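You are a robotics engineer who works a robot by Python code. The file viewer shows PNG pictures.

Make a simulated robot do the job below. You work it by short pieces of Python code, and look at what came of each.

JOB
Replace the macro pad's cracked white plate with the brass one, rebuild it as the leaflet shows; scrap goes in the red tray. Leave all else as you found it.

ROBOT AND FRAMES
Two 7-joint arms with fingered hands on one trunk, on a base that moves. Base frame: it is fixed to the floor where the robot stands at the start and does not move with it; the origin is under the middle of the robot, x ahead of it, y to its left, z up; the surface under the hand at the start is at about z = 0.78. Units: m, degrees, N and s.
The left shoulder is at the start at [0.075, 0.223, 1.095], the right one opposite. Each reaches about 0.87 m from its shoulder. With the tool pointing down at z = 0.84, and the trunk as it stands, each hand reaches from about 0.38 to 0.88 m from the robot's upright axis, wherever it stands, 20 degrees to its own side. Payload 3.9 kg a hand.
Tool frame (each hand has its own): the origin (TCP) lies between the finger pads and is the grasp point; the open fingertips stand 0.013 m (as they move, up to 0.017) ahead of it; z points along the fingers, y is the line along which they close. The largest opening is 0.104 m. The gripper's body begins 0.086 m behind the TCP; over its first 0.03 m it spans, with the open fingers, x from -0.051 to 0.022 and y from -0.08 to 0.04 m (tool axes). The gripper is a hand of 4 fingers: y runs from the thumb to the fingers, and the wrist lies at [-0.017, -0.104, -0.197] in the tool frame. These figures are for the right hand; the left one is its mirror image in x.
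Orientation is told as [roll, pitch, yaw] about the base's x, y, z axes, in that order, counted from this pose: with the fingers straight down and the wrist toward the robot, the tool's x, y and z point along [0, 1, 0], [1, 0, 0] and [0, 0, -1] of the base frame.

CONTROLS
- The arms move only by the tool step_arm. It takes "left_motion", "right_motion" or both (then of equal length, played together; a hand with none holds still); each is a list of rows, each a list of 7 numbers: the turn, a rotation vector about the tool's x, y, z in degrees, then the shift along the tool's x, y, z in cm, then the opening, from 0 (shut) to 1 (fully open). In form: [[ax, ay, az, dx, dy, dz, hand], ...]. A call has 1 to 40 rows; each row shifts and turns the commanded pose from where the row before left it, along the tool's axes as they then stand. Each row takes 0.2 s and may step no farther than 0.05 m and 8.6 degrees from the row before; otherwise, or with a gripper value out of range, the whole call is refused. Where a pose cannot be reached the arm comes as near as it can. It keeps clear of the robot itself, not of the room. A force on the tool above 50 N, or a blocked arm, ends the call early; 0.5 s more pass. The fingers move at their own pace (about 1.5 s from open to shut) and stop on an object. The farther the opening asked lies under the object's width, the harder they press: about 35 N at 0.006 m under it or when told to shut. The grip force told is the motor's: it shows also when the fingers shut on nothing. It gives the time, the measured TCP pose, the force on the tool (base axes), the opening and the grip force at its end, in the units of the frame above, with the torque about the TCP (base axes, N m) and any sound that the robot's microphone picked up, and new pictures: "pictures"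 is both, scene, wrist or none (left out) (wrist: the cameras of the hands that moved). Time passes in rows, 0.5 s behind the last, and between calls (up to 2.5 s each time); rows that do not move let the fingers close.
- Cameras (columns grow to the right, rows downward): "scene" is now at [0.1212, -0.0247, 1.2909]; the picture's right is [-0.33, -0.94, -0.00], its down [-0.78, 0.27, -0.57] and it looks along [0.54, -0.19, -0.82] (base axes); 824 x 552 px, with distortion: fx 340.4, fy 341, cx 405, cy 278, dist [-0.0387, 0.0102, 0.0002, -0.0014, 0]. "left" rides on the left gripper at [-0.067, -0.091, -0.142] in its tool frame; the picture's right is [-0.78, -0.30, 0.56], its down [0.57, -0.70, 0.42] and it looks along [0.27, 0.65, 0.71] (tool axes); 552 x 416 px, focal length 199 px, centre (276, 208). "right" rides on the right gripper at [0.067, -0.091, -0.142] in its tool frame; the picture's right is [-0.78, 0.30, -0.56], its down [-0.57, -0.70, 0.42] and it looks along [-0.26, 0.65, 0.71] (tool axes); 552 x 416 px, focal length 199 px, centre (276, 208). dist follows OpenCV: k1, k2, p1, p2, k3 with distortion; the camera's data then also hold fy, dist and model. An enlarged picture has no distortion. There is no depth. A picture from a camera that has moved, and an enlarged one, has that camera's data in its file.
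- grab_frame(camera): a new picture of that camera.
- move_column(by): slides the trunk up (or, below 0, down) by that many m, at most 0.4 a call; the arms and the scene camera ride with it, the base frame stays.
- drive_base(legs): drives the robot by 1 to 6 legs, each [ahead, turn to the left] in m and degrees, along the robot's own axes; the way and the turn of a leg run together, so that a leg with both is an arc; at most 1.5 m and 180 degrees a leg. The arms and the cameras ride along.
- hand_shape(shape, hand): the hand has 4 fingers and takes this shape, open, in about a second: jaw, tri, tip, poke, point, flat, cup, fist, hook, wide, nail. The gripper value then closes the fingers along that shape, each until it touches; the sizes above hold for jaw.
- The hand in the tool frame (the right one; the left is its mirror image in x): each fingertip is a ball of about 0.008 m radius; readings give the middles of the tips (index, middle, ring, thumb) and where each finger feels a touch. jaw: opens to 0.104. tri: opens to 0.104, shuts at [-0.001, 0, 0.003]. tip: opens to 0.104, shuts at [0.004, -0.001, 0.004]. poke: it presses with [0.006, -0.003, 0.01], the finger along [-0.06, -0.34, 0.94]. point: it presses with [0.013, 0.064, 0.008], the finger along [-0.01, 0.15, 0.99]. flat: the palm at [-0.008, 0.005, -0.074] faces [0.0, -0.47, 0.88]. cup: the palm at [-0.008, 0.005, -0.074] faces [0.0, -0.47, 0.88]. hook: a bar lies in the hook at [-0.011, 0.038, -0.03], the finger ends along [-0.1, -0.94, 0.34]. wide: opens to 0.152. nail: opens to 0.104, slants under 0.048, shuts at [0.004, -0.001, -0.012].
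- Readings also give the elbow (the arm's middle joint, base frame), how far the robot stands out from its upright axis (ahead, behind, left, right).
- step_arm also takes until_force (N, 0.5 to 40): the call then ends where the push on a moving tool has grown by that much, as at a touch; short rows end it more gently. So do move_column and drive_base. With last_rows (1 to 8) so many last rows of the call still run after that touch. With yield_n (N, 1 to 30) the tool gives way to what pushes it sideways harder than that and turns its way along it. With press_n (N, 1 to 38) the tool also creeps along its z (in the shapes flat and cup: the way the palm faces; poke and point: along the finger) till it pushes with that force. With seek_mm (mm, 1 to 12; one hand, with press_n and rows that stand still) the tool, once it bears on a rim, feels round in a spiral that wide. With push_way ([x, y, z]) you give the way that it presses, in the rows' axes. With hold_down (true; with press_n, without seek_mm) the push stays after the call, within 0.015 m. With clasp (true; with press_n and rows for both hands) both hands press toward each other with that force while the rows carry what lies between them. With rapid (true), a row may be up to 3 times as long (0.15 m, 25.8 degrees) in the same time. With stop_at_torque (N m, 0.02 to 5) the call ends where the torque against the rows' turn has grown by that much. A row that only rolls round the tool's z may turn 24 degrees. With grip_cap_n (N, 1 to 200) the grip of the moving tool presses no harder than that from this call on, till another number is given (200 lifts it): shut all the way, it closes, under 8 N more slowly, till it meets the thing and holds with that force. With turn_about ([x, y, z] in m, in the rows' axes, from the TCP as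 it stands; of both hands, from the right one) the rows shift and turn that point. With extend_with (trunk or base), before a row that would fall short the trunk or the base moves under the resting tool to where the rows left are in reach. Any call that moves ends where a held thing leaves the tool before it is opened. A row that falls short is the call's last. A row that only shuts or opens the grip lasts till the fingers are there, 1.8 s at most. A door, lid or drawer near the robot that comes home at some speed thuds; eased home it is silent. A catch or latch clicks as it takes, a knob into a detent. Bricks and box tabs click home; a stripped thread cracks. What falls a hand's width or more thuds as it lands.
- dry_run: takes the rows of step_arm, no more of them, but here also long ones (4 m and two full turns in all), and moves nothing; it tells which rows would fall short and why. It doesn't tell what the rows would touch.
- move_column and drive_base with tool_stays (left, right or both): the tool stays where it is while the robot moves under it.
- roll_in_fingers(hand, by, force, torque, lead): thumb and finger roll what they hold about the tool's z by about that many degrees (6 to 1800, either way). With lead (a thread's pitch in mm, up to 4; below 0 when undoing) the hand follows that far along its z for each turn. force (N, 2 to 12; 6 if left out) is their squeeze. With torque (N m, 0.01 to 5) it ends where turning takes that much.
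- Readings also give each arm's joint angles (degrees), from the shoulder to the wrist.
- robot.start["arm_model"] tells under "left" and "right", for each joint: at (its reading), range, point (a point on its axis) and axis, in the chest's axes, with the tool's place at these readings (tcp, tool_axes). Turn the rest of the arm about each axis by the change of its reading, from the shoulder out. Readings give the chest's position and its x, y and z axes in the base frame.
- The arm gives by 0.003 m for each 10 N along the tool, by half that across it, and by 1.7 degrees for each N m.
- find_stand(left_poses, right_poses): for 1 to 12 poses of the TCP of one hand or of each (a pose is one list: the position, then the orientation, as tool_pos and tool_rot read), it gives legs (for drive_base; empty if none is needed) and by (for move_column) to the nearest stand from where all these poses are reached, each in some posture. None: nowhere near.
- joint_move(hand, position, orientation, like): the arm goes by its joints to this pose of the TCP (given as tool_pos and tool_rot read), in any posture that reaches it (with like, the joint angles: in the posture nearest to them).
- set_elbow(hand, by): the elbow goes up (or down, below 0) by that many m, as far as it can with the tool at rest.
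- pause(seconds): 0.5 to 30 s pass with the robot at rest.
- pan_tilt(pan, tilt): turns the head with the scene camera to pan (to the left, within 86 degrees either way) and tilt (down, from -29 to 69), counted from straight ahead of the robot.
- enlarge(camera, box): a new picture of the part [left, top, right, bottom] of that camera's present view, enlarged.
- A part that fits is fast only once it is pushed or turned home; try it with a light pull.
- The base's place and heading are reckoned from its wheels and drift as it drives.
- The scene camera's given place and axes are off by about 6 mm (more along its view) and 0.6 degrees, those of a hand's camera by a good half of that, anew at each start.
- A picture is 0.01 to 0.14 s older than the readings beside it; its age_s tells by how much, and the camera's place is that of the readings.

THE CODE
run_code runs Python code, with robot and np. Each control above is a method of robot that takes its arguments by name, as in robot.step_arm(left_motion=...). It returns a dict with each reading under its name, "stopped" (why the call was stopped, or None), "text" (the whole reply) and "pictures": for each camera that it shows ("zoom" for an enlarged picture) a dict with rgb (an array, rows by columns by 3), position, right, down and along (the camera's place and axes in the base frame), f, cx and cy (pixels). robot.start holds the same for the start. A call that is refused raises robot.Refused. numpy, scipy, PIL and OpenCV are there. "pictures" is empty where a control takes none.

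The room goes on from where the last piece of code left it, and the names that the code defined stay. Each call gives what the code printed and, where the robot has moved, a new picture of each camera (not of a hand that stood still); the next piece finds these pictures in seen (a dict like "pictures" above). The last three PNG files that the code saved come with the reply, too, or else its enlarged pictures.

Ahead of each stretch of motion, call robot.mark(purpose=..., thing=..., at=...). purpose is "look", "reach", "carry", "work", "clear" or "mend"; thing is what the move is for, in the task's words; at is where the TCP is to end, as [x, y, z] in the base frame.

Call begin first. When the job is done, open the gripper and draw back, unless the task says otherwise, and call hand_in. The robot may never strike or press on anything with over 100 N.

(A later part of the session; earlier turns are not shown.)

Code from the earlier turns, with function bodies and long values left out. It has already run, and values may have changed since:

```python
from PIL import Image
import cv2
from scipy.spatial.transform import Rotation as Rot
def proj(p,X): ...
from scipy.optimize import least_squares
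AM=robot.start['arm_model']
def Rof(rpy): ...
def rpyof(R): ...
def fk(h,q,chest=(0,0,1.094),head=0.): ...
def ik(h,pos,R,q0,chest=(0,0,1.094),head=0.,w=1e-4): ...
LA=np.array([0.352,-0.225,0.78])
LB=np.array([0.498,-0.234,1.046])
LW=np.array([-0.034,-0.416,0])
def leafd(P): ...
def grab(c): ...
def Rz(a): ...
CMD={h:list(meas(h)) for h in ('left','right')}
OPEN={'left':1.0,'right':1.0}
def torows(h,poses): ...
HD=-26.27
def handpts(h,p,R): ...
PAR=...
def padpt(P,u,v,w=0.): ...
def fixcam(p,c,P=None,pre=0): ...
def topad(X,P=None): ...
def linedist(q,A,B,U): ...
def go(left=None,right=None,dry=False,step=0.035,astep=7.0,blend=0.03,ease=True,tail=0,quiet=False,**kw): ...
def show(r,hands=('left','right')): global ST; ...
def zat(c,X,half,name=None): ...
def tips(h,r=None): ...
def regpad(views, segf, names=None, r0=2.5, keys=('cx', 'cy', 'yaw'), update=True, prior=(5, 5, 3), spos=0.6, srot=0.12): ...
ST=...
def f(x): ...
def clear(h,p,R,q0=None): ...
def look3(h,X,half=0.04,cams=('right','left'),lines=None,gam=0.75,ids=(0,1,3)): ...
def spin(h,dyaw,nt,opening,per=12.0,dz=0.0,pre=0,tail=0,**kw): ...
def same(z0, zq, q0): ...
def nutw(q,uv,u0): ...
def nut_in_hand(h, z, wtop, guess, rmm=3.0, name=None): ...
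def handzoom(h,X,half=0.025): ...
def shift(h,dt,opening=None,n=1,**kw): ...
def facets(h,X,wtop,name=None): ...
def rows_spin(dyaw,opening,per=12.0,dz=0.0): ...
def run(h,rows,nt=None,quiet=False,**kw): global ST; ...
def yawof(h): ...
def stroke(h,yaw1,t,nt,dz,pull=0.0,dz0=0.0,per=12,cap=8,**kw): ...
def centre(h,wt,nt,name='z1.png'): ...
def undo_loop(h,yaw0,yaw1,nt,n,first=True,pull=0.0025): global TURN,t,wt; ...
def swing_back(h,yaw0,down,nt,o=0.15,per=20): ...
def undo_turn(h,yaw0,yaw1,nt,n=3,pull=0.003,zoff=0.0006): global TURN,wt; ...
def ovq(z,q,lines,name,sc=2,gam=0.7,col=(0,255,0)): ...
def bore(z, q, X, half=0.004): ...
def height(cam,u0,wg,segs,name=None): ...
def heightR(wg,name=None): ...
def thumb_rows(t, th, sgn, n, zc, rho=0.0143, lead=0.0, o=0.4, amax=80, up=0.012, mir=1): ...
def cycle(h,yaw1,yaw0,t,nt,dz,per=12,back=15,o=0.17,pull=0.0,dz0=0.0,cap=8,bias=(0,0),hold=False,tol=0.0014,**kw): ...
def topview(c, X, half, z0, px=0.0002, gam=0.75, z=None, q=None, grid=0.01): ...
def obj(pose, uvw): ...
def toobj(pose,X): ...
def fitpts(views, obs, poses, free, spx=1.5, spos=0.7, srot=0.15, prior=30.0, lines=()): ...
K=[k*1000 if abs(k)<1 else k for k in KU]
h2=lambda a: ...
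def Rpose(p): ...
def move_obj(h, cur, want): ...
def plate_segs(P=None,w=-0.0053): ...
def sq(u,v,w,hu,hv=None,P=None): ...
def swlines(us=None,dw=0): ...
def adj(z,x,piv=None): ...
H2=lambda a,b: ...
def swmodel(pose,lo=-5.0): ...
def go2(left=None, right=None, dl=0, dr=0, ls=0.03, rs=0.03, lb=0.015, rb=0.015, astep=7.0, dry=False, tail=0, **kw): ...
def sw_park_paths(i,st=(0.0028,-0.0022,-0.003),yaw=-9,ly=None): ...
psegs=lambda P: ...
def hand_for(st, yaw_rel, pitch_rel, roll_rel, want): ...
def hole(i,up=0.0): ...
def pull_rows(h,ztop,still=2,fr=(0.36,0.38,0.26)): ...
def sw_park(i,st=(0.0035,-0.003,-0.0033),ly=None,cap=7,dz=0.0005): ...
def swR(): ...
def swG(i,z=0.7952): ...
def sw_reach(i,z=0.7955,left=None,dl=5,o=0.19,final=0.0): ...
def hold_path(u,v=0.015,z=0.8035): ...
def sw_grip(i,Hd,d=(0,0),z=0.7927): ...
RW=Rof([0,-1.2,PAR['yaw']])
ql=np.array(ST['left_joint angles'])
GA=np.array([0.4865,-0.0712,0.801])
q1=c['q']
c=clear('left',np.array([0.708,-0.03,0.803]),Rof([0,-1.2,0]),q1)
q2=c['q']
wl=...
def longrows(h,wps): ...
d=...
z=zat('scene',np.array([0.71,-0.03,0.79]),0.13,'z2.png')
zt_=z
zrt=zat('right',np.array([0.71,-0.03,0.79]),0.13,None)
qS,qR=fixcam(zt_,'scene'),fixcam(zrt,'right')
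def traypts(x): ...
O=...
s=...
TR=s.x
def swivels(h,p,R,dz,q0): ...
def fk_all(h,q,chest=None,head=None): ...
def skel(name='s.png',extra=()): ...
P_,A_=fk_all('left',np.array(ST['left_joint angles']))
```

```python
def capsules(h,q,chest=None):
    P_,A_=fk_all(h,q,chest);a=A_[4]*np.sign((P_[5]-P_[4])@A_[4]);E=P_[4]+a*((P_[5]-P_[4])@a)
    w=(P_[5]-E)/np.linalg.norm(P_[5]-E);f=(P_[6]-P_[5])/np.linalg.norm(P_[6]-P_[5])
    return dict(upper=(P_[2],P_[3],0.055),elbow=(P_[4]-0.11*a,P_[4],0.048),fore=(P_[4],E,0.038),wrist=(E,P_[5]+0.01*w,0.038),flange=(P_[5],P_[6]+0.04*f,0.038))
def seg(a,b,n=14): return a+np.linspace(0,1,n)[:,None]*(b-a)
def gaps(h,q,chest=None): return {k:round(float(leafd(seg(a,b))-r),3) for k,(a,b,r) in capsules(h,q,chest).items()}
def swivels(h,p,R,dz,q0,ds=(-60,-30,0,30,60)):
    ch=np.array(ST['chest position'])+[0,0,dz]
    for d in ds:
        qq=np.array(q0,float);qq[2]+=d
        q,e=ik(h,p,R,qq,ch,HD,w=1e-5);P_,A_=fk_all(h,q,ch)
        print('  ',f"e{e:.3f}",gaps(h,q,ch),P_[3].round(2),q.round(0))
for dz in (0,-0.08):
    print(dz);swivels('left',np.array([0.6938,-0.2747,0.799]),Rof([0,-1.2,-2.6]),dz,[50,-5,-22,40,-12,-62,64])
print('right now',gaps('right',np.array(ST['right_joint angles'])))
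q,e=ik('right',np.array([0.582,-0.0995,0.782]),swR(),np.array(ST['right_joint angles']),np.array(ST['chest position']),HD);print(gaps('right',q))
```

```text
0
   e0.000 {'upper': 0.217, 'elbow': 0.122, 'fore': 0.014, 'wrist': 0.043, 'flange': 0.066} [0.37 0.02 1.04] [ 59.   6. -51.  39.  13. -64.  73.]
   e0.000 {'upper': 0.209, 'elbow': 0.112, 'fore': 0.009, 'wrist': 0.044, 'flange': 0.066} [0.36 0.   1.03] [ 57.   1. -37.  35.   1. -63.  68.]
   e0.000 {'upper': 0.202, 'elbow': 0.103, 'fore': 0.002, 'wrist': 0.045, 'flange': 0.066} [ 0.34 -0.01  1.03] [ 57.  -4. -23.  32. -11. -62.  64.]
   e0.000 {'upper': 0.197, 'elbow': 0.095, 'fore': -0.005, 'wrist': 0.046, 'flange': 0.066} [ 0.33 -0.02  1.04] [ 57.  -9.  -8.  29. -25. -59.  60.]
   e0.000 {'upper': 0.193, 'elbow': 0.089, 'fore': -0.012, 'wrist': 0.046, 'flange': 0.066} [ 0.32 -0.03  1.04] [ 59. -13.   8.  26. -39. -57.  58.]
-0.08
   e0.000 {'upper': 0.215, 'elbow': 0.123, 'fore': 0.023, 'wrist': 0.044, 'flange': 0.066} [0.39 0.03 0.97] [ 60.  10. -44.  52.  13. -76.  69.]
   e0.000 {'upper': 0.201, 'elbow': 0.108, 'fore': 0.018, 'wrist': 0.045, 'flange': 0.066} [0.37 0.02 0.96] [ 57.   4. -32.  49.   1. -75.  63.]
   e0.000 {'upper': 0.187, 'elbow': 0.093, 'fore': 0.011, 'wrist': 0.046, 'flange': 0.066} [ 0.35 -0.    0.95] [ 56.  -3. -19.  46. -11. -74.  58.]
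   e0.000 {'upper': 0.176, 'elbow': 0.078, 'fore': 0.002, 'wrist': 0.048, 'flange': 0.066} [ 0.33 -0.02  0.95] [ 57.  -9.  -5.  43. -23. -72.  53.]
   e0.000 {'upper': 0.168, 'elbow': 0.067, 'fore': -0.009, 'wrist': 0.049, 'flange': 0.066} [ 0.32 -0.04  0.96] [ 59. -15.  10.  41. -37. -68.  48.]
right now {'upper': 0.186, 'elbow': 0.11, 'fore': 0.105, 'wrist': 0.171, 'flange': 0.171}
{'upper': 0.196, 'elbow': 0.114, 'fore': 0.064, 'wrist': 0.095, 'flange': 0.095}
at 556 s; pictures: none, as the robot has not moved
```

```python
def ik_sw(h,pos,R,q0,q3,chest):
    rg=np.array(AM[h]['range']);q0=np.clip(np.array(q0,float),rg[:,0]+.1,rg[:,1]-.1)
    def f(q):
        p,Rr,_=fk(h,q,chest,HD);return np.r_[(p-pos)*10,Rot.from_matrix(Rr@R.T).as_rotvec(),0.01*(q[2]-q3)]
    s=least_squares(f,q0,bounds=(rg[:,0],rg[:,1]));return s.x,np.linalg.norm(s.fun[:6])
PB=np.array([0.6938,-0.2747,0.799])
for dz in (0,-0.08):
  ch=np.array(ST['chest position'])+[0,0,dz]
  for roll,dy,dyaw in ((0,0,0),(-6,0.005,-3)):
    print('dz',dz,'roll',roll);q=[50,-5,-22,40,-12,-62,64]
    for q3 in (-10,-30,-50,-70,-90,-110,-130):
        q,e=ik_sw('left',PB+[0,dy,0],Rof([roll,-1.2,-2.6+dyaw]),q,q3,ch);P_,A_=fk_all('left',q,ch);g=gaps('left',q,ch)
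        print('  ',f"e{e:.3f}",g['fore'],g['wrist'],P_[3].round(2),q.round(0))
print('flipped')
ch=np.array(ST['chest position']);q=[57,-9,-8,29,155,59,-120]
for q3 in (10,-10,-30,-50):
    q,e=ik_sw('left',PB,Rof([0,-1.2,-2.6]),q,q3,ch);P_,A_=fk_all('left',q,ch);print('  ',f"e{e:.3f}",gaps('left',q,ch),P_[3].round(2),q.round(0))
q=[59,6,-51,39,-160,64,-110]
for q3 in (-60,-80,-100):
    q,e=ik_sw('left',PB,Rof([0,-1.2,-2.6]),q,q3,ch);P_,A_=fk_all('left',q,ch);print('  ',f"e{e:.3f}",gaps('left',q,ch),P_[3].round(2),q.round(0))
```

```text
dz 0 roll 0
   e0.000 -0.004 0.046 [ 0.33 -0.02  1.04] [ 57.  -8. -10.  29. -23. -60.  61.]
   e0.000 0.006 0.045 [ 0.35 -0.    1.03] [ 57.  -2. -30.  34.  -5. -62.  66.]
   e0.000 0.014 0.043 [0.37 0.02 1.04] [ 59.   6. -50.  38.  13. -64.  73.]
   e0.000 0.02 0.042 [0.39 0.03 1.06] [ 64.  12. -70.  43.  30. -62.  81.]
   e0.000 0.023 0.042 [0.41 0.03 1.1 ] [ 72.  17. -90.  47.  46. -58.  90.]
   e0.000 0.023 0.042 [0.42 0.02 1.13] [  82.   17. -110.   50.   62.  -51.   97.]
   e0.000 0.019 0.042 [ 0.41 -0.    1.17] [  90.   13. -130.   51.   80.  -43.  102.]
dz 0 roll -6
   e0.000 0.013 0.046 [0.33 0.   1.  ] [ 49.  -6. -10.  42. -18. -59.  55.]
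   e0.000 0.024 0.044 [0.35 0.03 1.01] [ 50.   3. -30.  46.  -1. -61.  63.]
   e0.000 0.033 0.043 [0.38 0.06 1.02] [ 54.  12. -50.  50.  15. -61.  73.]
   e0.000 0.039 0.044 [0.41 0.07 1.06] [ 61.  20. -70.  54.  30. -58.  84.]
   e0.000 0.043 0.046 [0.43 0.07 1.1 ] [ 71.  24. -90.  57.  44. -52.  94.]
   e0.000 0.047 0.05 [0.43 0.05 1.14] [  81.   24. -110.   59.   56.  -45.  103.]
   e0.000 0.049 0.055 [0.42 0.02 1.18] [  91.   20. -130.   60.   69.  -35.  111.]
dz -0.08 roll 0
   e0.000 0.005 0.047 [ 0.34 -0.02  0.95] [ 57.  -7. -10.  44. -19. -73.  54.]
   e0.000 0.017 0.045 [0.37 0.01 0.96] [ 57.   3. -30.  48.  -1. -75.  62.]
   e0.000 0.025 0.043 [0.4  0.04 0.98] [ 62.  13. -50.  53.  18. -75.  72.]
   e0.000 0.028 0.042 [0.42 0.06 1.02] [ 70.  21. -70.  57.  36. -72.  82.]
   e0.000 0.029 0.042 [0.43 0.06 1.07] [ 80.  25. -90.  60.  52. -65.  90.]
   e0.000 0.027 0.042 [0.43 0.04 1.12] [  91.   25. -110.   62.   68.  -56.   97.]
   e0.000 0.02 0.042 [0.41 0.01 1.16] [ 102.   19. -130.   63.   85.  -45.  101.]
dz -0.08 roll -6
   e0.000 0.02 0.047 [0.34 0.   0.93] [ 51.  -5. -10.  54. -14. -71.  50.]
   e0.000 0.031 0.045 [0.37 0.04 0.94] [ 52.   7. -30.  58.   4. -73.  61.]
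   e0.000 0.038 0.043 [0.41 0.07 0.97] [ 58.  19. -50.  62.  21. -71.  73.]
   e0.000 0.042 0.044 [0.43 0.09 1.02] [ 67.  28. -70.  66.  37. -66.  84.]
   e0.000 0.045 0.046 [0.45 0.09 1.07] [ 79.  32. -90.  68.  50. -58.  93.]
   e0.000 0.048 0.05 [0.44 0.07 1.12] [  91.   31. -110.   70.   62.  -49.  101.]
   e0.000 0.047 0.053 [0.42 0.03 1.17] [ 102.   25. -130.   71.   76.  -37.  108.]
flipped
   e0.000 {'upper': 0.209, 'elbow': 0.122, 'fore': 0.063, 'wrist': 0.063, 'flange': 0.066} [0.35 0.   1.03] [  55.   -5.   10.   42.  152.   63. -140.]
   e0.033 {'upper': 0.216, 'elbow': 0.13, 'fore': 0.061, 'wrist': 0.06, 'flange': 0.062} [0.37 0.02 1.04] [  56.    1.   -7.   39.  164.   64. -132.]
   e0.133 {'upper': 0.218, 'elbow': 0.129, 'fore': 0.045, 'wrist': 0.05, 'flange': 0.052} [0.37 0.02 1.04] [  56.    3.  -16.   41.  164.   65. -124.]
   e0.232 {'upper': 0.221, 'elbow': 0.129, 'fore': 0.031, 'wrist': 0.043, 'flange': 0.044} [0.37 0.02 1.03] [  56.    4.  -26.   43.  164.   67. -116.]
   e0.000 {'upper': 0.221, 'elbow': 0.141, 'fore': 0.071, 'wrist': 0.062, 'flange': 0.066} [0.4  0.02 1.1 ] [  71.   13.  -60.   28. -145.   57. -117.]
   e0.000 {'upper': 0.217, 'elbow': 0.137, 'fore': 0.07, 'wrist': 0.062, 'flange': 0.066} [0.4  0.01 1.12] [  77.   13.  -80.   25. -126.   53. -114.]
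   e0.000 {'upper': 0.213, 'elbow': 0.133, 'fore': 0.067, 'wrist': 0.062, 'flange': 0.066} [0.4  0.   1.13] [  81.   12. -100.   23. -106.   49. -113.]
at 556 s; pictures: none, as the robot has not moved
```

```python
p0=CMD['right'][0].copy();RWAIT=(np.array([0.305,-0.165,0.90]),Rof([0,0,0]))
wr=[(p0+[-0.0015,0,0.004],None,0.19),(p0+[-0.004,0,0.04],None,0.19),(np.array([0.46,-0.10,0.865]),Rof([0,0,-4]),0.19),(*RWAIT,0.19)]
WM=(np.array([0.50,0.045,0.868]),Rof([0,-12,-50]))
wl=[(*WM,1.0)]
PS,d=go2(left=wl,right=wr,dl=5,ls=0.035,rs=0.04,rb=0.02,dry=True)
ch=np.array(ST['chest position']);ql=np.array(ST['left_joint angles']);qr=np.array(ST['right_joint angles'])
for a,b in zip(PS['left'],PS['right']):
    qr,e=ik('right',b[0],b[1],qr,ch,HD);g=gaps('right',qr)
    dm=np.linalg.norm(handpts('left',a[0],a[1])[:,None]-handpts('right',b[0],b[1])[None],axis=2).min()
    print(b[0].round(3),a[0].round(3),round(dm,3),min(g.values()),round(leafd(handpts('right',b[0],b[1])),3))
```

```text
13 every row is in reach
[ 0.579 -0.024  0.8  ] [0.512 0.107 0.828] 0.051 0.108 0.178
[ 0.562 -0.034  0.828] [0.512 0.107 0.828] 0.073 0.113 0.161
[ 0.531 -0.054  0.839] [0.512 0.107 0.828] 0.097 0.12 0.136
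[ 0.501 -0.073  0.85 ] [0.512 0.107 0.828] 0.128 0.108 0.116
[ 0.471 -0.093  0.861] [0.512 0.107 0.828] 0.133 0.092 0.095
[ 0.439 -0.109  0.87 ] [0.511 0.102 0.831] 0.138 0.089 0.07
[ 0.405 -0.123  0.877] [0.509 0.093 0.837] 0.146 0.099 0.055
[ 0.371 -0.137  0.885] [0.507 0.083 0.844] 0.165 0.117 0.056
[ 0.337 -0.152  0.893] [0.505 0.073 0.85 ] 0.19 0.14 0.075
[ 0.315 -0.161  0.898] [0.504 0.064 0.856] 0.208 0.158 0.083
[ 0.305 -0.165  0.9  ] [0.502 0.054 0.862] 0.216 0.166 0.083
[ 0.305 -0.165  0.9  ] [0.501 0.048 0.866] 0.215 0.166 0.083
[ 0.305 -0.165  0.9  ] [0.5   0.045 0.868] 0.215 0.166 0.083
at 556 s; pictures: scene
```

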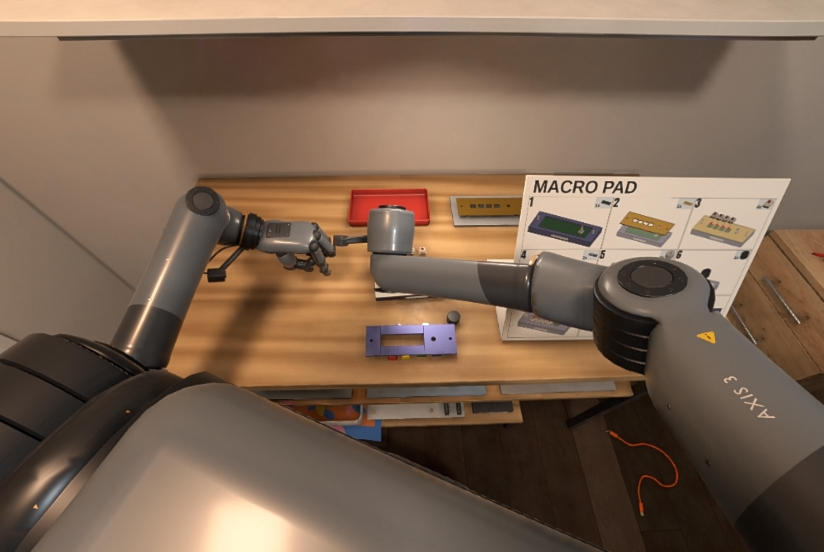

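```python
robot.mark(purpose='reach',thing='cracked white plate',at=GA.tolist())
r=go2(left=wl,right=wr,dl=5,ls=0.035,rs=0.04,rb=0.02)
if not r['stopped']:
    r=robot.hand_shape(shape='tri',hand='left');OPEN['left']=1.0;show(r,('left',));print(r['left_fingertips'],r['left_joint angles'],r['left_elbow'])
    zs=zat('scene',padpt(PAR,0,0,-0.005),0.105);zr=zat('right',padpt(PAR,0,0,-0.005),0.11);zl=zat('left',padpt(PAR,0,0,-0.005),0.10)
    P,qs=regpad([(zr,None),(zs,None),(zl,None)],psegs,['z1.png','z2.png','z3.png'],update=False,r0=2)
```

```text
t=560.0 stopped=None
 left: pos [0.4989, 0.044, 0.8685] rot [0.0, -12.2, -50.1] F [0.1, -0.5, -0.5] T [0.02, 0.0, 0.0] w 0.0002 gf 0.0 tips [-0.0066, 0.0002, 0.0029] [-0.0068, -0.0036, -0.0401]
 right: pos [0.3049, -0.1656, 0.8994] rot [0.1, -0.2, 0.3] F [0.5, 0.5, -0.4] T [0.0, 0.0, 0.0] w 0.0207 gf 0.0 tips [0.0082, 0.0168, -0.0124] [-0.0003, -0.019, -0.0126]
  left cmd-aim [0.1 0.3 0. ] cam-cmd [-0.3 -1.3 -1.2] read-cmd [-1.2 -1.3  0.5]
  right cmd-aim [-0.2  0.2  0.1] cam-cmd [ 0.2 -1.6  0.2] read-cmd [ 0.1 -0.8 -0.7]
t=560.9 stopped=None
 left: pos [0.499, 0.0442, 0.8684] rot [0.0, -12.2, -50.1] F [-0.1, 0.2, 0.1] T [-0.03, -0.05, 0.01] w 0.092 gf 0.1 tips [-0.012, 0.0568, 0.0029] [-0.0004, -0.0577, 0.0018]
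[[-0.012, 0.0568, 0.0029], [0.0118, 0.0535, 0.0042], [0.0297, -0.0075, -0.0535], [-0.0004, -0.0577, 0.0018]] [-21.2, 22.3, 2.3, 140.2, 35.4, -68.5, -11.5] [0.1176, 0.3049, 0.9198]
  right [-0.83  0.3  -0.21  0.01  0.11  0.02] 0(135):-0.30 1(88):0.11 2(48):0.06 3(48):-0.06
  scene [ 0.49  0.17 -0.38 -0.01  0.07  0.01] 0(137):-0.14 1(87):0.17 2(48):-0.05 3(48):0.06
  left [ 0.34 -0.47 -0.39 -0.03  0.08 -0.03] 0(136):-0.63 1(137):0.38 3(46):-0.03
 fit {'cx': np.float64(486.63), 'cy': np.float64(-70.59), 'yaw': np.float64(0.86)} change [ 0.13 -0.59 -0.09]
at 561 s; pictures: scene, right, left, z1.png, z2.png, z3.png
```

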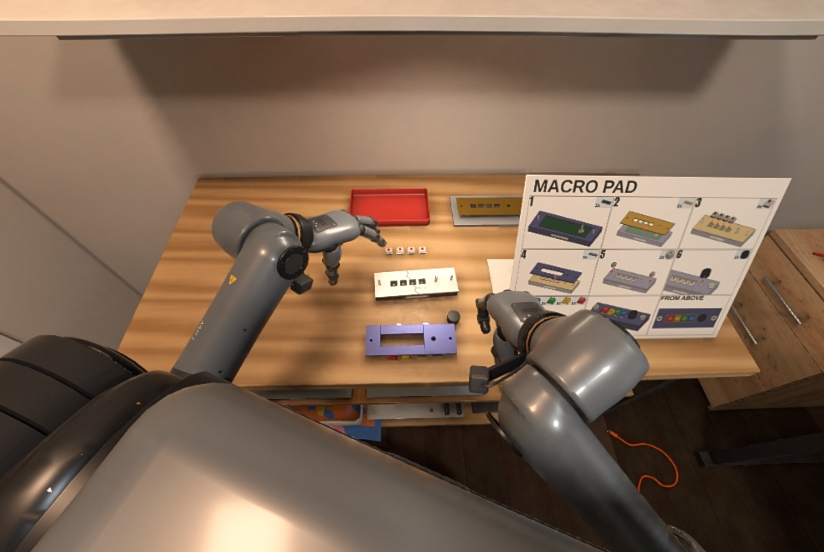

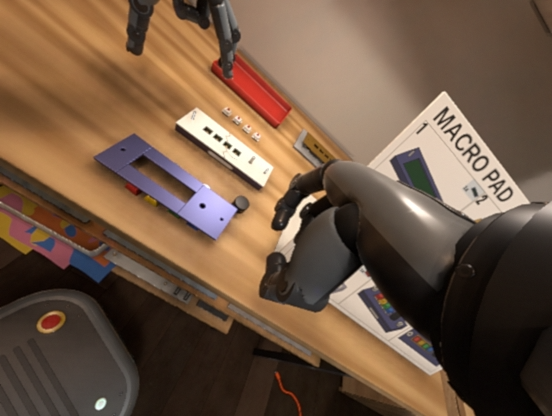

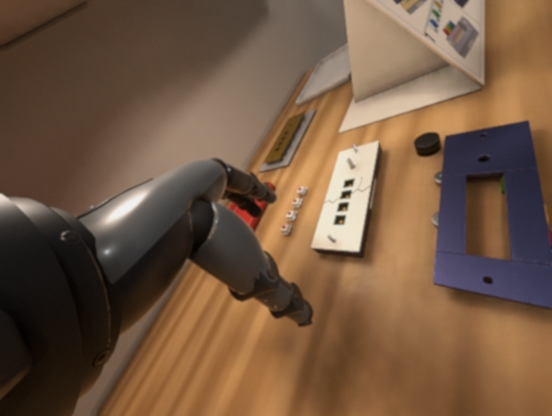

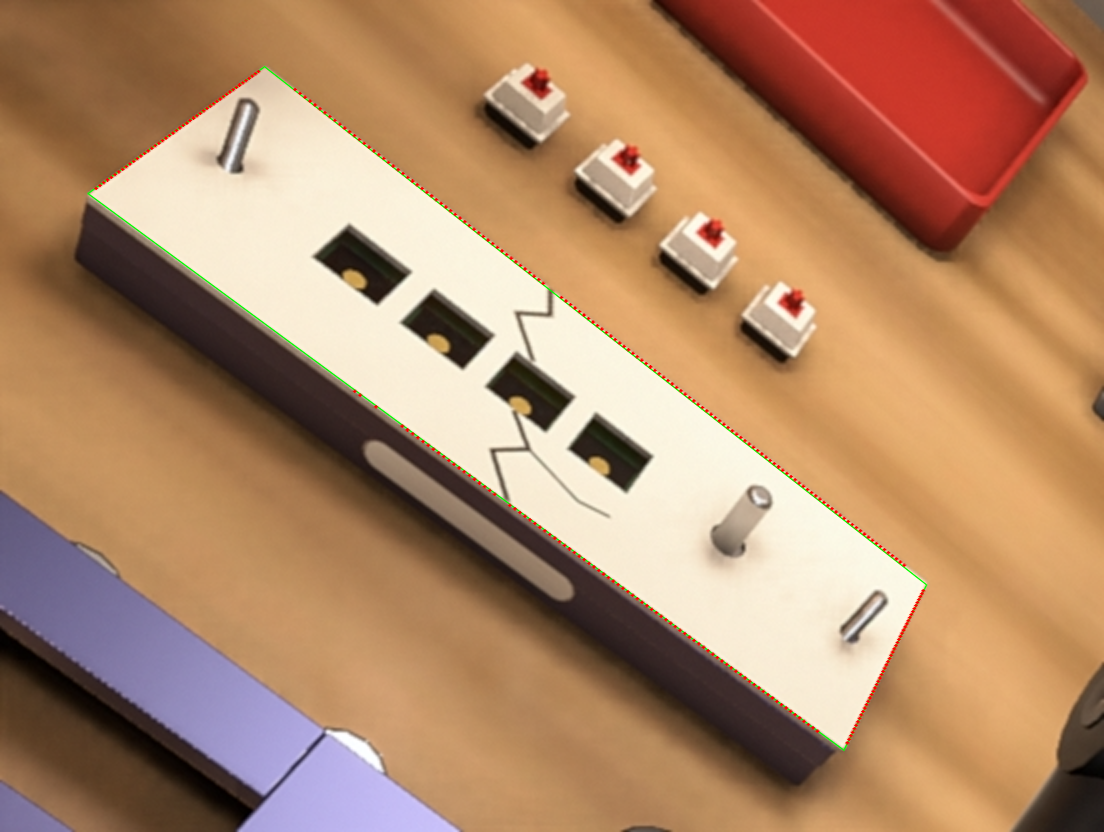

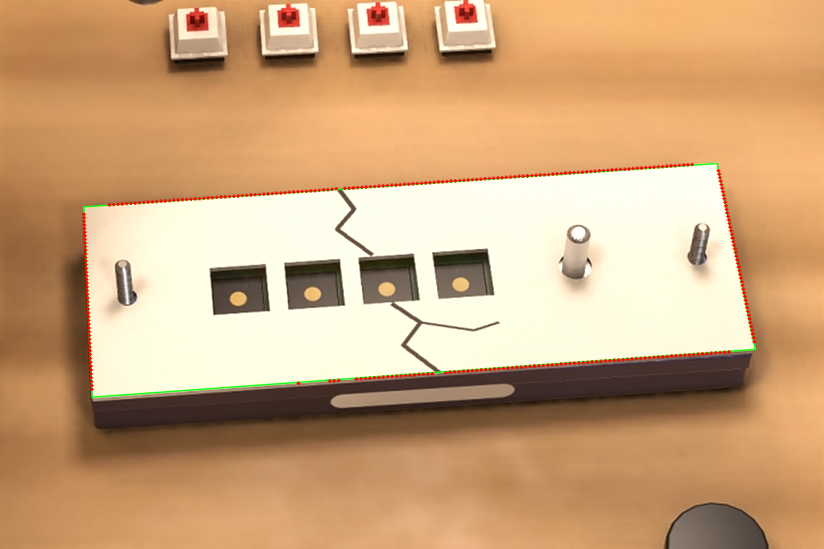

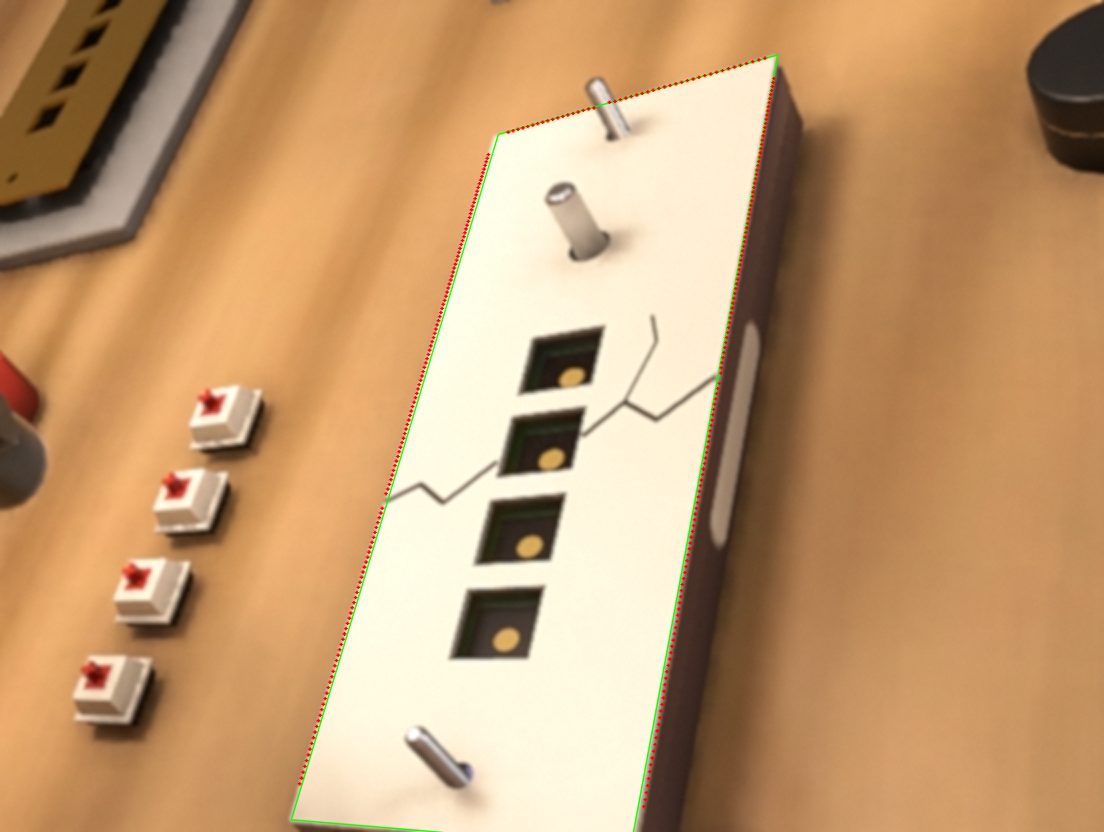

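```python
PAR.update({k:P[k] for k in ('cx','cy','yaw')})
def plate_lines(pose,holes=True,th=0):
    sqr=lambda u,a,b,w=0:np.array([[u-a,-b,w],[u+a,-b,w],[u+a,b,w],[u-a,b,w],[u-a,-b,w]])/1000
    L=[obj(pose,sqr(0,83.17,28.82))]
    if th: L.append(obj(pose,sqr(0,83.17,28.82,-th)))
    if holes:
        L+=[obj(pose,sqr(k,7.1,7.1)) for k in K];t=np.linspace(0,2*np.pi,20)
        L+=[obj(pose,np.c_[u+rr*np.cos(t),rr*np.sin(t),0*t]/1000) for u,rr in ((-73.2,2.5),(73.2,2.5),(41.7,4))]
    return L
BP=[0.6938,-0.2735,0.797,-2.6,0,0]
zbl=zat('left',np.array(BP[:3]),0.085);ovq(zbl,fixcam(zbl,'left'),plate_lines(BP),'z1.png')
zbs=zat('scene',np.array(BP[:3])+[0,0.005,0],0.10);ovq(zbs,fixcam(zbs,'scene'),plate_lines(BP),'z2.png')
zbr=zat('right',np.array(BP[:3])+[0,0.03,0],0.10);ovq(zbr,fixcam(zbr,'right'),plate_lines(BP),'z3.png')
zsw=zat('scene',np.array([0.58,-0.057,0.787]),0.06);zswl=zat('left',np.array([0.58,-0.057,0.787]),0.06);zswr=zat('right',np.array([0.58,-0.057,0.787]),0.07)
```

```text
at 561 s; pictures: z1.png, z2.png, z3.png
```

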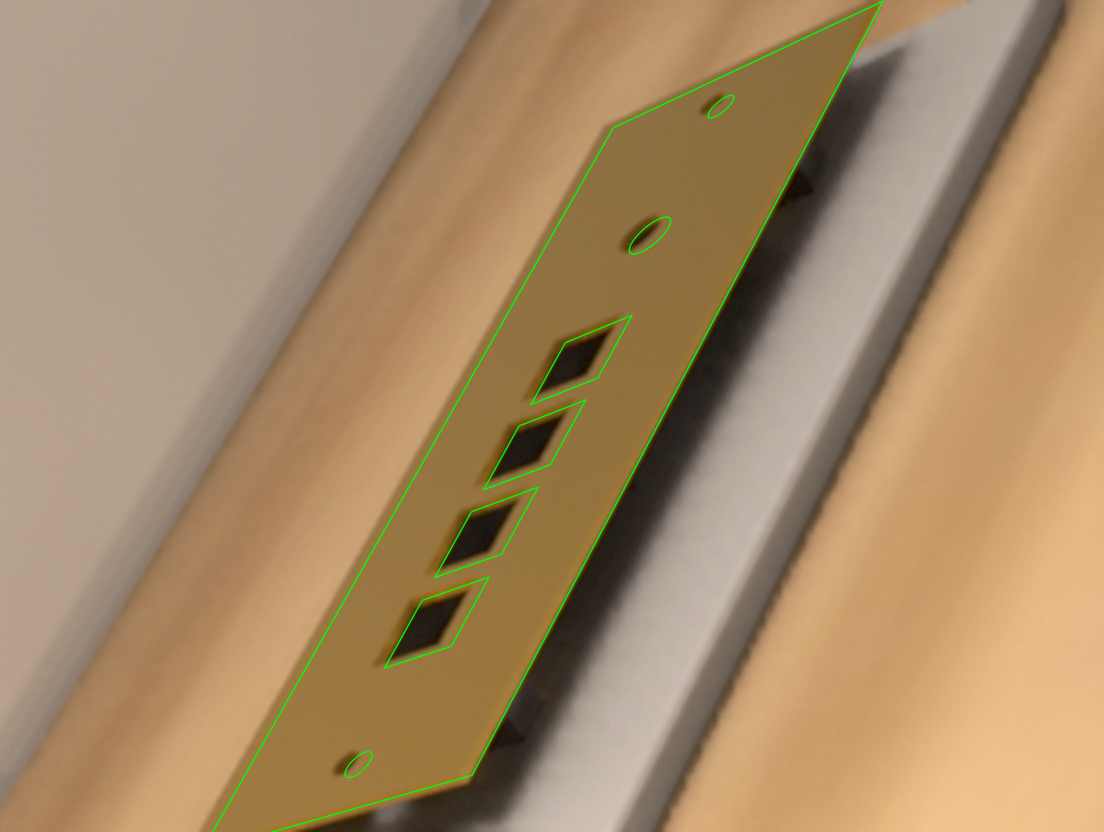

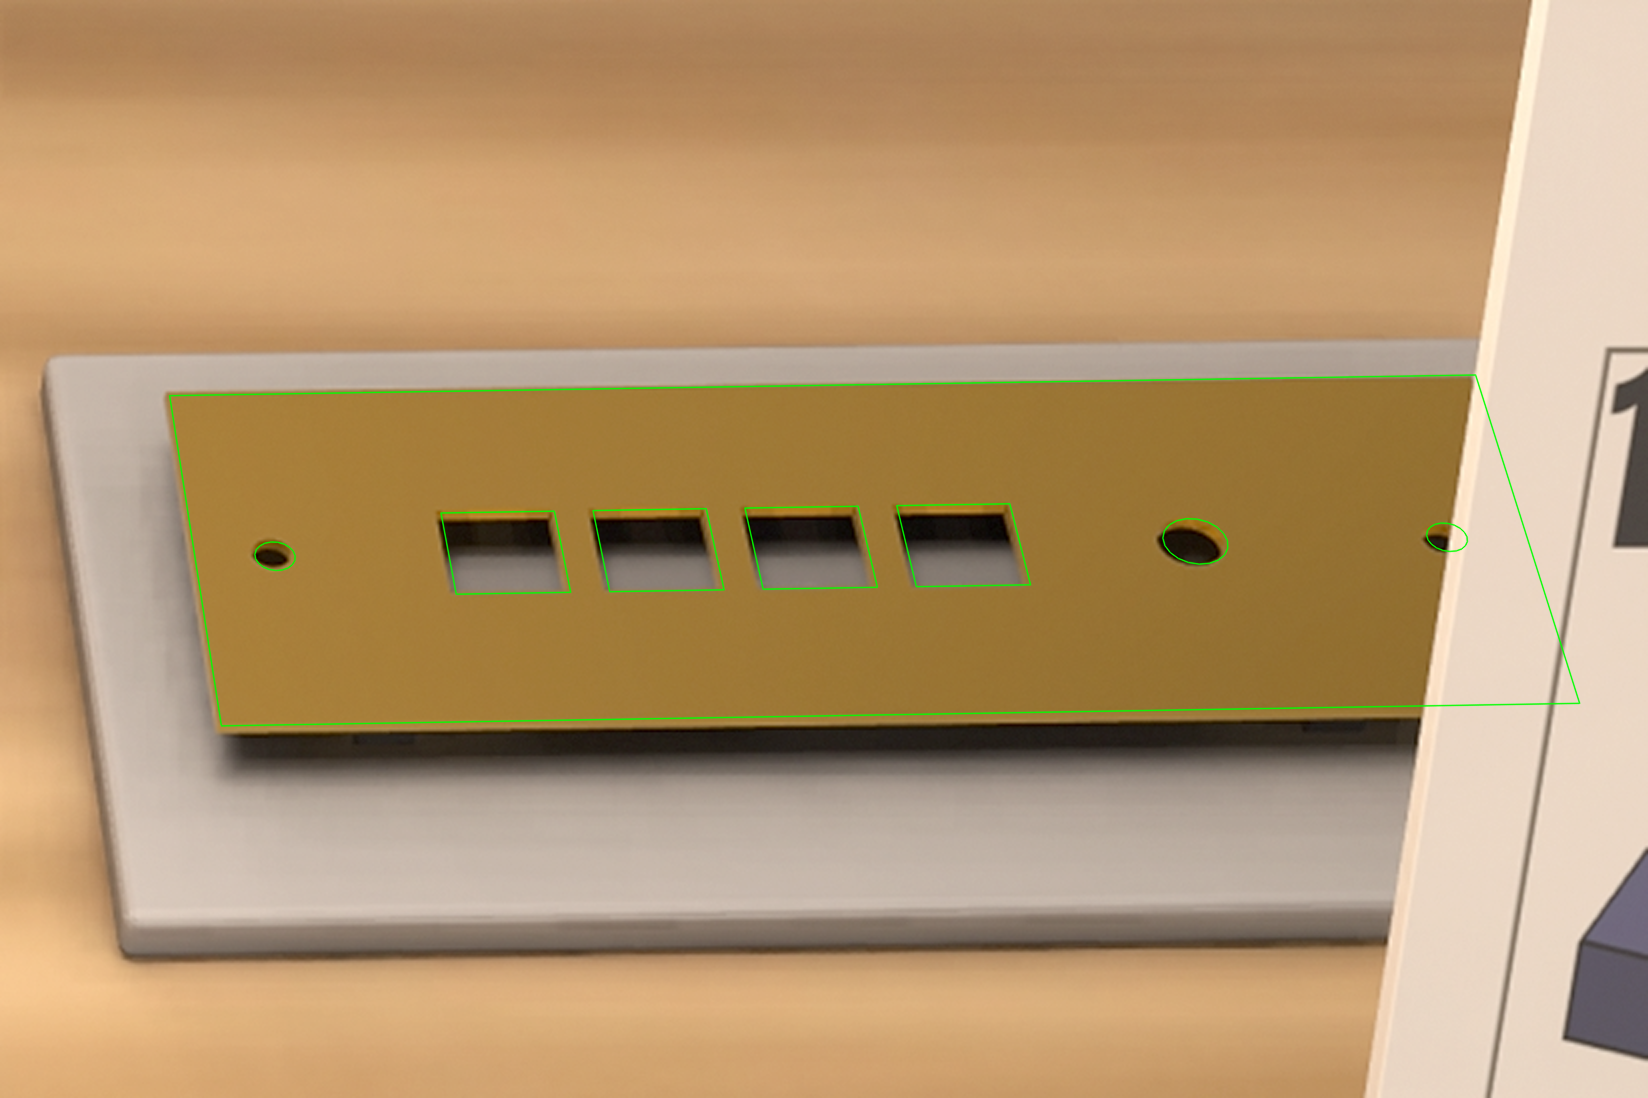

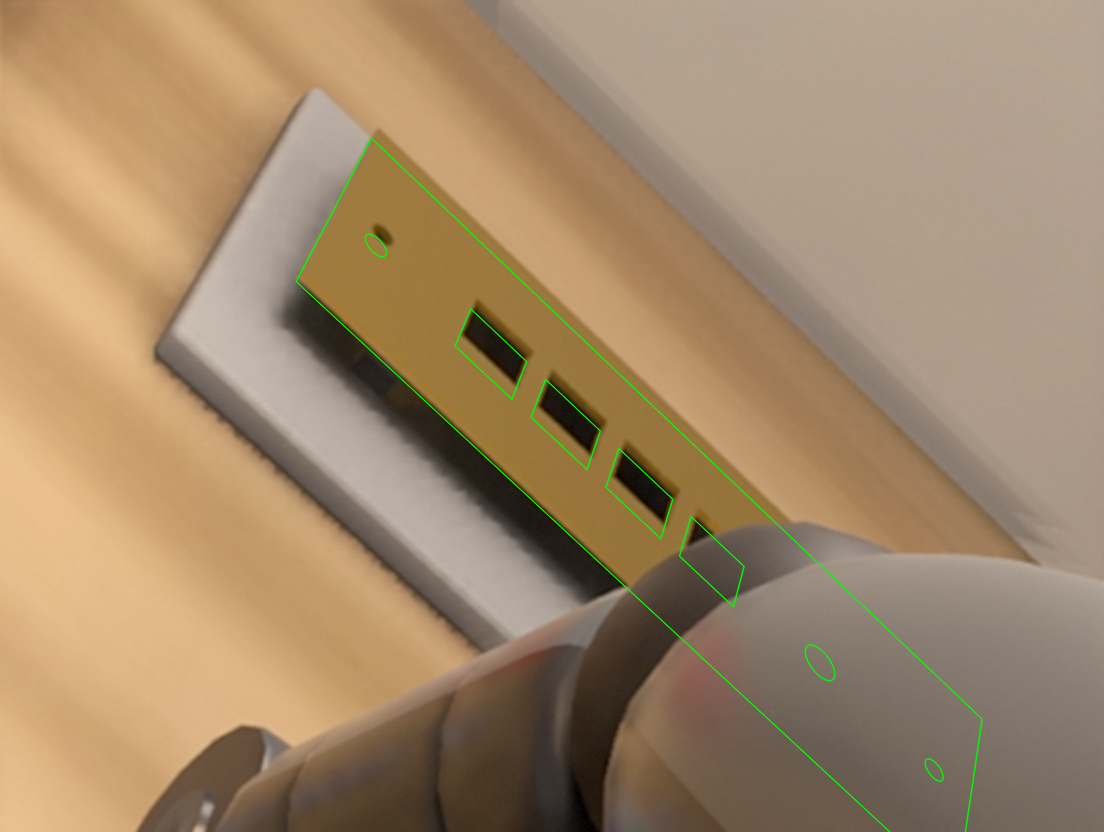

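```python
def bodypts(h,p,R,q,chest=None):
    s=1 if h=='right' else -1;out=[]
    for k,(a,b,r) in capsules(h,q,chest).items(): out+=[(x,r,k) for x in seg(a,b,8)]
    H=[([-0.015,-0.02,-0.10],0.04,'palm'),([-0.015,-0.05,-0.13],0.04,'palm'),([-0.015,0.01,-0.09],0.036,'palm'),([0.0,-0.045,-0.06],0.028,'thenar'),([0.0,-0.05,-0.02],0.014,'thumb'),
       ([0.01,0.04,-0.07],0.014,'idx'),([0.01,0.05,-0.035],0.012,'idx'),([0.01,0.04,0],0.01,'idx'),([-0.035,0.035,-0.06],0.016,'ring'),([0.072,-0.098,-0.152],0.027,'cam'),([0.04,-0.10,-0.17],0.012,'stalk')]
    out+=[(p+R@(np.array(c)*[s,1,1]),r,k) for c,r,k in H];return out
def armgap(A,B):
    best=(9,)
    for x,r,k in A:
        for y,t,l in B:
            d=np.linalg.norm(x-y)-r-t
            if d<best[0]: best=(round(float(d),3),k,l)
    return best
RW=Rof([0,-1.2,PAR['yaw']]);GA=padpt(PAR,0.0012,0,0);GA[2]=0.801
ch=np.array(ST['chest position']);ql0=np.array(ST['left_joint angles']);qr0=np.array(ST['right_joint angles']);print(qr0,ST['right_elbow'])
for q3 in (-28,-50,-70):
    ql,e=ik_sw('left',GA,RW,[-7,-1,-28,114,-33,-84,48],q3,ch);A=bodypts('left',GA,RW,ql);ql2,e=ik_sw('left',GA+[0,0,0.04],RW,ql,q3,ch);A2=bodypts('left',GA+[0,0,0.04],RW,ql2)
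    print(q3,ql.round(0),capsules('left',ql)['fore'][1].round(3))
    for pr,yaw in (([0.305,-0.165,0.90],0),([0.27,-0.19,0.88],0),([0.26,-0.21,0.87],10),([0.29,-0.20,0.84],25),([0.25,-0.22,0.90],20)):
        Rr=Rof([0,0,yaw]);qr,e=ik('right',np.array(pr),Rr,qr0,ch,HD);B=bodypts('right',np.array(pr),Rr,qr)
        print('   ',pr,yaw,armgap(A,B),armgap(A2,B),'leaf',round(min(leafd(x)-r for x,r,k in B),3),qr.round(0))
```

```text
[  6.7  25.7 -55.3 144.   -2.  -95.2  37.4] [-0.0465, -0.3425, 0.9065]
-28 [ -7.  -1. -28. 114. -33. -84.  48.] [ 0.342 -0.098  0.967]
    [0.305, -0.165, 0.9] 0 (-0.002, 'cam', 'idx') (0.007, 'cam', 'idx') leaf 0.086 [  7.  25. -55. 144.  -2. -96.  37.]
    [0.27, -0.19, 0.88] 0 (0.038, 'wrist', 'idx') (0.052, 'fore', 'idx') leaf 0.087 [-26.  -1. -48. 144. -21. -88.  -1.]
    [0.26, -0.21, 0.87] 10 (0.056, 'fore', 'idx') (0.072, 'fore', 'idx') leaf 0.087 [-37. -20. -42. 144. -17. -88. -33.]
    [0.29, -0.2, 0.84] 25 (0.041, 'cam', 'idx') (0.057, 'cam', 'palm') leaf 0.056 [ -0.  41. -44. 143.  23. -72.  11.]
    [0.25, -0.22, 0.9] 20 (0.062, 'wrist', 'idx') (0.068, 'wrist', 'idx') leaf 0.111 [ -23.  -23.  -35.  144.  -13. -108.  -39.]
-50 [ 13.  39. -50. 121.  -4. -93.  85.] [ 0.33  -0.063  0.957]
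    [0.305, -0.165, 0.9] 0 (-0.002, 'cam', 'idx') (0.007, 'cam', 'idx') leaf 0.086 [  7.  25. -55. 144.  -2. -96.  37.]
    [0.27, -0.19, 0.88] 0 (0.043, 'cam', 'idx') (0.053, 'cam', 'idx') leaf 0.087 [-26.  -1. -48. 144. -21. -88.  -1.]
    [0.26, -0.21, 0.87] 10 (0.061, 'cam', 'idx') (0.072, 'cam', 'idx') leaf 0.087 [-37. -20. -42. 144. -17. -88. -33.]
    [0.29, -0.2, 0.84] 25 (0.041, 'cam', 'idx') (0.057, 'cam', 'palm') leaf 0.056 [ -0.  41. -44. 143.  23. -72.  11.]
    [0.25, -0.22, 0.9] 20 (0.067, 'cam', 'idx') (0.076, 'cam', 'idx') leaf 0.111 [ -23.  -23.  -35.  144.  -13. -108.  -39.]
-70 [ 33.  55. -70. 125.  11. -91. 105.] [ 0.331 -0.041  0.959]
    [0.305, -0.165, 0.9] 0 (-0.002, 'cam', 'idx') (0.007, 'cam', 'idx') leaf 0.086 [  7.  25. -55. 144.  -2. -96.  37.]
    [0.27, -0.19, 0.88] 0 (0.043, 'cam', 'idx') (0.053, 'cam', 'idx') leaf 0.087 [-26.  -1. -48. 144. -21. -88.  -1.]
    [0.26, -0.21, 0.87] 10 (0.061, 'cam', 'idx') (0.072, 'cam', 'idx') leaf 0.087 [-37. -20. -42. 144. -17. -88. -33.]
    [0.29, -0.2, 0.84] 25 (0.041, 'cam', 'idx') (0.057, 'cam', 'palm') leaf 0.056 [ -0.  41. -44. 143.  23. -72.  11.]
    [0.25, -0.22, 0.9] 20 (0.067, 'cam', 'idx') (0.076, 'cam', 'idx') leaf 0.111 [ -23.  -23.  -35.  144.  -13. -108.  -39.]
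at 561 s; pictures: none, as the robot has not moved
```

```python
ql,e=ik_sw('left',GA,RW,[-7,-1,-28,114,-33,-84,48],-28,ch);A=bodypts('left',GA,RW,ql);ql2,e=ik_sw('left',GA+[0,0,0.04],RW,ql,-28,ch);A2=bodypts('left',GA+[0,0,0.04],RW,ql2)
for pr,rpy in (([0.295,-0.205,0.86],[0,0,0]),([0.295,-0.215,0.85],[0,0,5]),([0.285,-0.20,0.85],[0,5,5]),([0.28,-0.19,0.86],[0,10,0]),([0.30,-0.22,0.86],[0,0,10]),([0.275,-0.19,0.87],[0,12,5])):
    Rr=Rof(rpy);qr,e=ik_sw('right',np.array(pr),Rr,qr0,qr0[2],ch);B=bodypts('right',np.array(pr),Rr,qr)
    d=go(right=[(np.array(pr),Rr)],dry=True)
    print('   ',pr,rpy,round(e,3),armgap(A,B),armgap(A2,B),'leaf',round(min(leafd(x)-r for x,r,k in B),3),qr.round(0),(np.array(pr)+Rr@[0.067,-0.091,-0.142]).round(3))
```

```text
4 every row is in reach
    [0.295, -0.205, 0.86] [0, 0, 0] 0.013 (0.034, 'cam', 'idx') (0.053, 'cam', 'idx') leaf 0.052 [  6.  42. -54. 144.   3. -82.  44.] [ 0.204 -0.138  1.002]
4 every row is in reach
    [0.295, -0.215, 0.85] [0, 0, 5] 0.012 (0.042, 'cam', 'idx') (0.064, 'cam', 'idx') leaf 0.045 [  9.  50. -55. 144.  10. -74.  44.] [ 0.199 -0.156  0.992]
4 every row is in reach
    [0.285, -0.2, 0.85] [0, 5, 5] 0.005 (0.037, 'cam', 'idx') (0.056, 'cam', 'palm') leaf 0.059 [ 10.  44. -55. 144.  12. -83.  42.] [ 0.201 -0.14   0.999]
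4 every row is in reach
    [0.28, -0.19, 0.86] [0, 10, 0] 0.0 (0.03, 'cam', 'idx') (0.047, 'cam', 'palm') leaf 0.069 [ 12.  38. -55. 144.  13. -94.  46.] [ 0.215 -0.123  1.016]
4 every row is in reach
    [0.3, -0.22, 0.86] [0, 0, 10] 0.047 (0.038, 'cam', 'idx') (0.056, 'cam', 'idx') leaf 0.046 [ 13.  52. -53. 144.  18. -73.  40.] [ 0.199 -0.17   1.002]
4 every row is in reach
    [0.275, -0.19, 0.87] [0, 12, 5] 0.024 (0.028, 'cam', 'idx') (0.043, 'cam', 'palm') leaf 0.076 [ 13.  36. -53. 144.  18. -98.  40.] [ 0.21  -0.128  1.028]
at 561 s; pictures: scene
```

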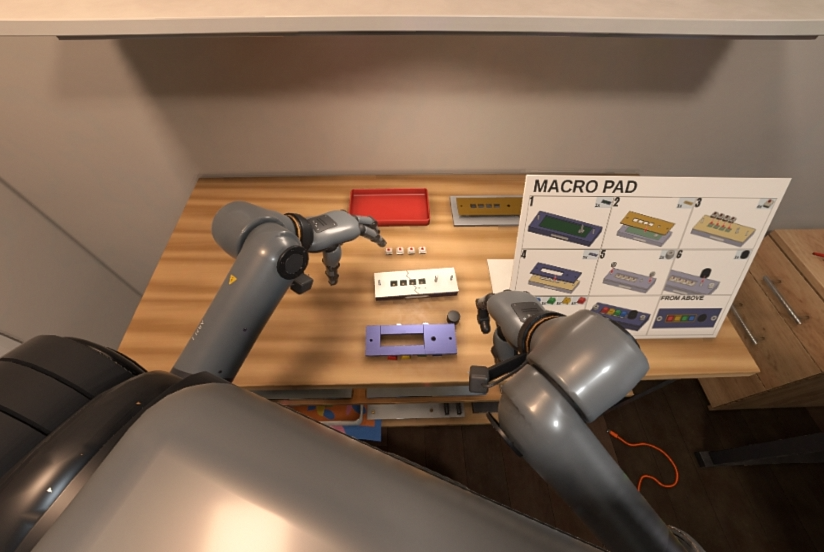

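```python
RWAIT=(np.array([0.285,-0.20,0.85]),Rof([0,5,5]))
wl=[(GA+[0.002,0.012,0.042],RW,0.72),(GA+[0,0,0.024],RW,0.70),(GA+[0,0,0.002],RW,0.70)]
PS,d=go2(left=wl,right=[RWAIT],ls=0.03,rs=0.03,lb=0.015,dry=True)
for a in PS['left']: print(a[0].round(3),rpyof(a[1]).round(0),round(a[2],2),topad(a[0]+a[1]@[0,-0.008-0.052*a[2],0.012]).round(0),topad(a[0]+a[1]@[-0.011,0.008+0.052*a[2],0.012]).round(0))
robot.mark(purpose='reach',thing='cracked white plate',at=GA.tolist())
r=go2(left=wl,right=[RWAIT],ls=0.03,rs=0.03,lb=0.015)
print(r['left_fingertips'],r['left_joint angles'],r['left_elbow'],r['right_joint angles']);print([topad(t).round(1) for t in tips('left')])
zz=look3('left',padpt(PAR,0,0,-0.003),0.065,cams=('left','right'),lines=[np.array([a,b]) for a,b,k in psegs(PAR)])
```

```text
11 every row is in reach
[0.499 0.039 0.866] [ -0. -11. -47.] 0.98 [-150.  -23.   39.] [-57.  47.  62.]
[0.498 0.025 0.863] [ -1. -10. -40.] 0.95 [-131.  -28.   38.] [-49.  49.  58.]
[0.496 0.012 0.86 ] [ -1.  -9. -34.] 0.91 [-113.  -33.   36.] [-41.  51.  53.]
[ 0.495 -0.001  0.857] [ -1.  -7. -27.] 0.88 [-94. -36.  34.] [-34.  52.  48.]
[ 0.494 -0.014  0.854] [ -1.  -6. -21.] 0.84 [-75. -39.  33.] [-26.  52.  43.]
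[ 0.492 -0.028  0.851] [ -1.  -4. -15.] 0.81 [-56. -41.  31.] [-19.  52.  39.]
[ 0.491 -0.041  0.848] [-1. -3. -8.] 0.77 [-37. -42.  29.] [-11.  51.  34.]
[ 0.489 -0.054  0.844] [-0. -2. -2.] 0.74 [-19. -43.  27.] [-3. 49. 30.]
[ 0.487 -0.069  0.829] [ 0. -1.  1.] 0.7 [ -2. -44.  12.] [ 9. 45. 14.]
[ 0.487 -0.072  0.811] [ 0. -1.  1.] 0.7 [  1. -44.  -5.] [12. 45. -4.]
[ 0.487 -0.072  0.803] [ 0. -1.  1.] 0.7 [  1. -44. -14.] [ 12.  45. -12.]
t=563.7 stopped=None
 left: pos [0.4876, -0.0723, 0.8031] rot [-0.1, -1.4, 0.9] F [-0.2, -0.6, 0.6] T [0.03, 0.01, -0.01] w 0.0739 gf 0.1 tips [-0.0113, 0.0445, 0.0032] [0.0002, -0.0444, 0.0032]
 right: pos [0.2857, -0.2003, 0.8508] rot [0.4, 5.0, 5.0] F [0.4, 1.2, 0.3] T [0.0, -0.01, 0.0] w 0.0207 gf 0.1 tips [0.0082, 0.0168, -0.0124] [-0.0003, -0.019, -0.0126]
  left cmd-aim [-0.2 -0.2  0.1] cam-cmd [ 0.8 -0.9  1.2] read-cmd [ 1.1 -0.3 -0. ]
  right cmd-aim [0.1 0.  0.1] cam-cmd [-1.4 -0.8  0.8] read-cmd [ 0.6 -0.3  0.7]
[[-0.0113, 0.0445, 0.0032], [0.0114, 0.0441, 0.0041], [0.0297, -0.0075, -0.0535], [0.0002, -0.0444, 0.0032]] [-1.4, 13.5, -34.4, 116.6, -23.5, -89.3, 60.2] [0.1885, 0.2107, 0.8864] [0.4, 33.5, -49.0, 142.9, 7.1, -87.1, 30.1]
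[array([13. , 45. , -2.7]), array([-9.7, 44.6, -3.7]), array([-28.1,  -8.4,  52.7]), array([  1.5, -43.9,  -4.8])]
at 564 s; pictures: scene, right, left, z1.png, z2.png
```

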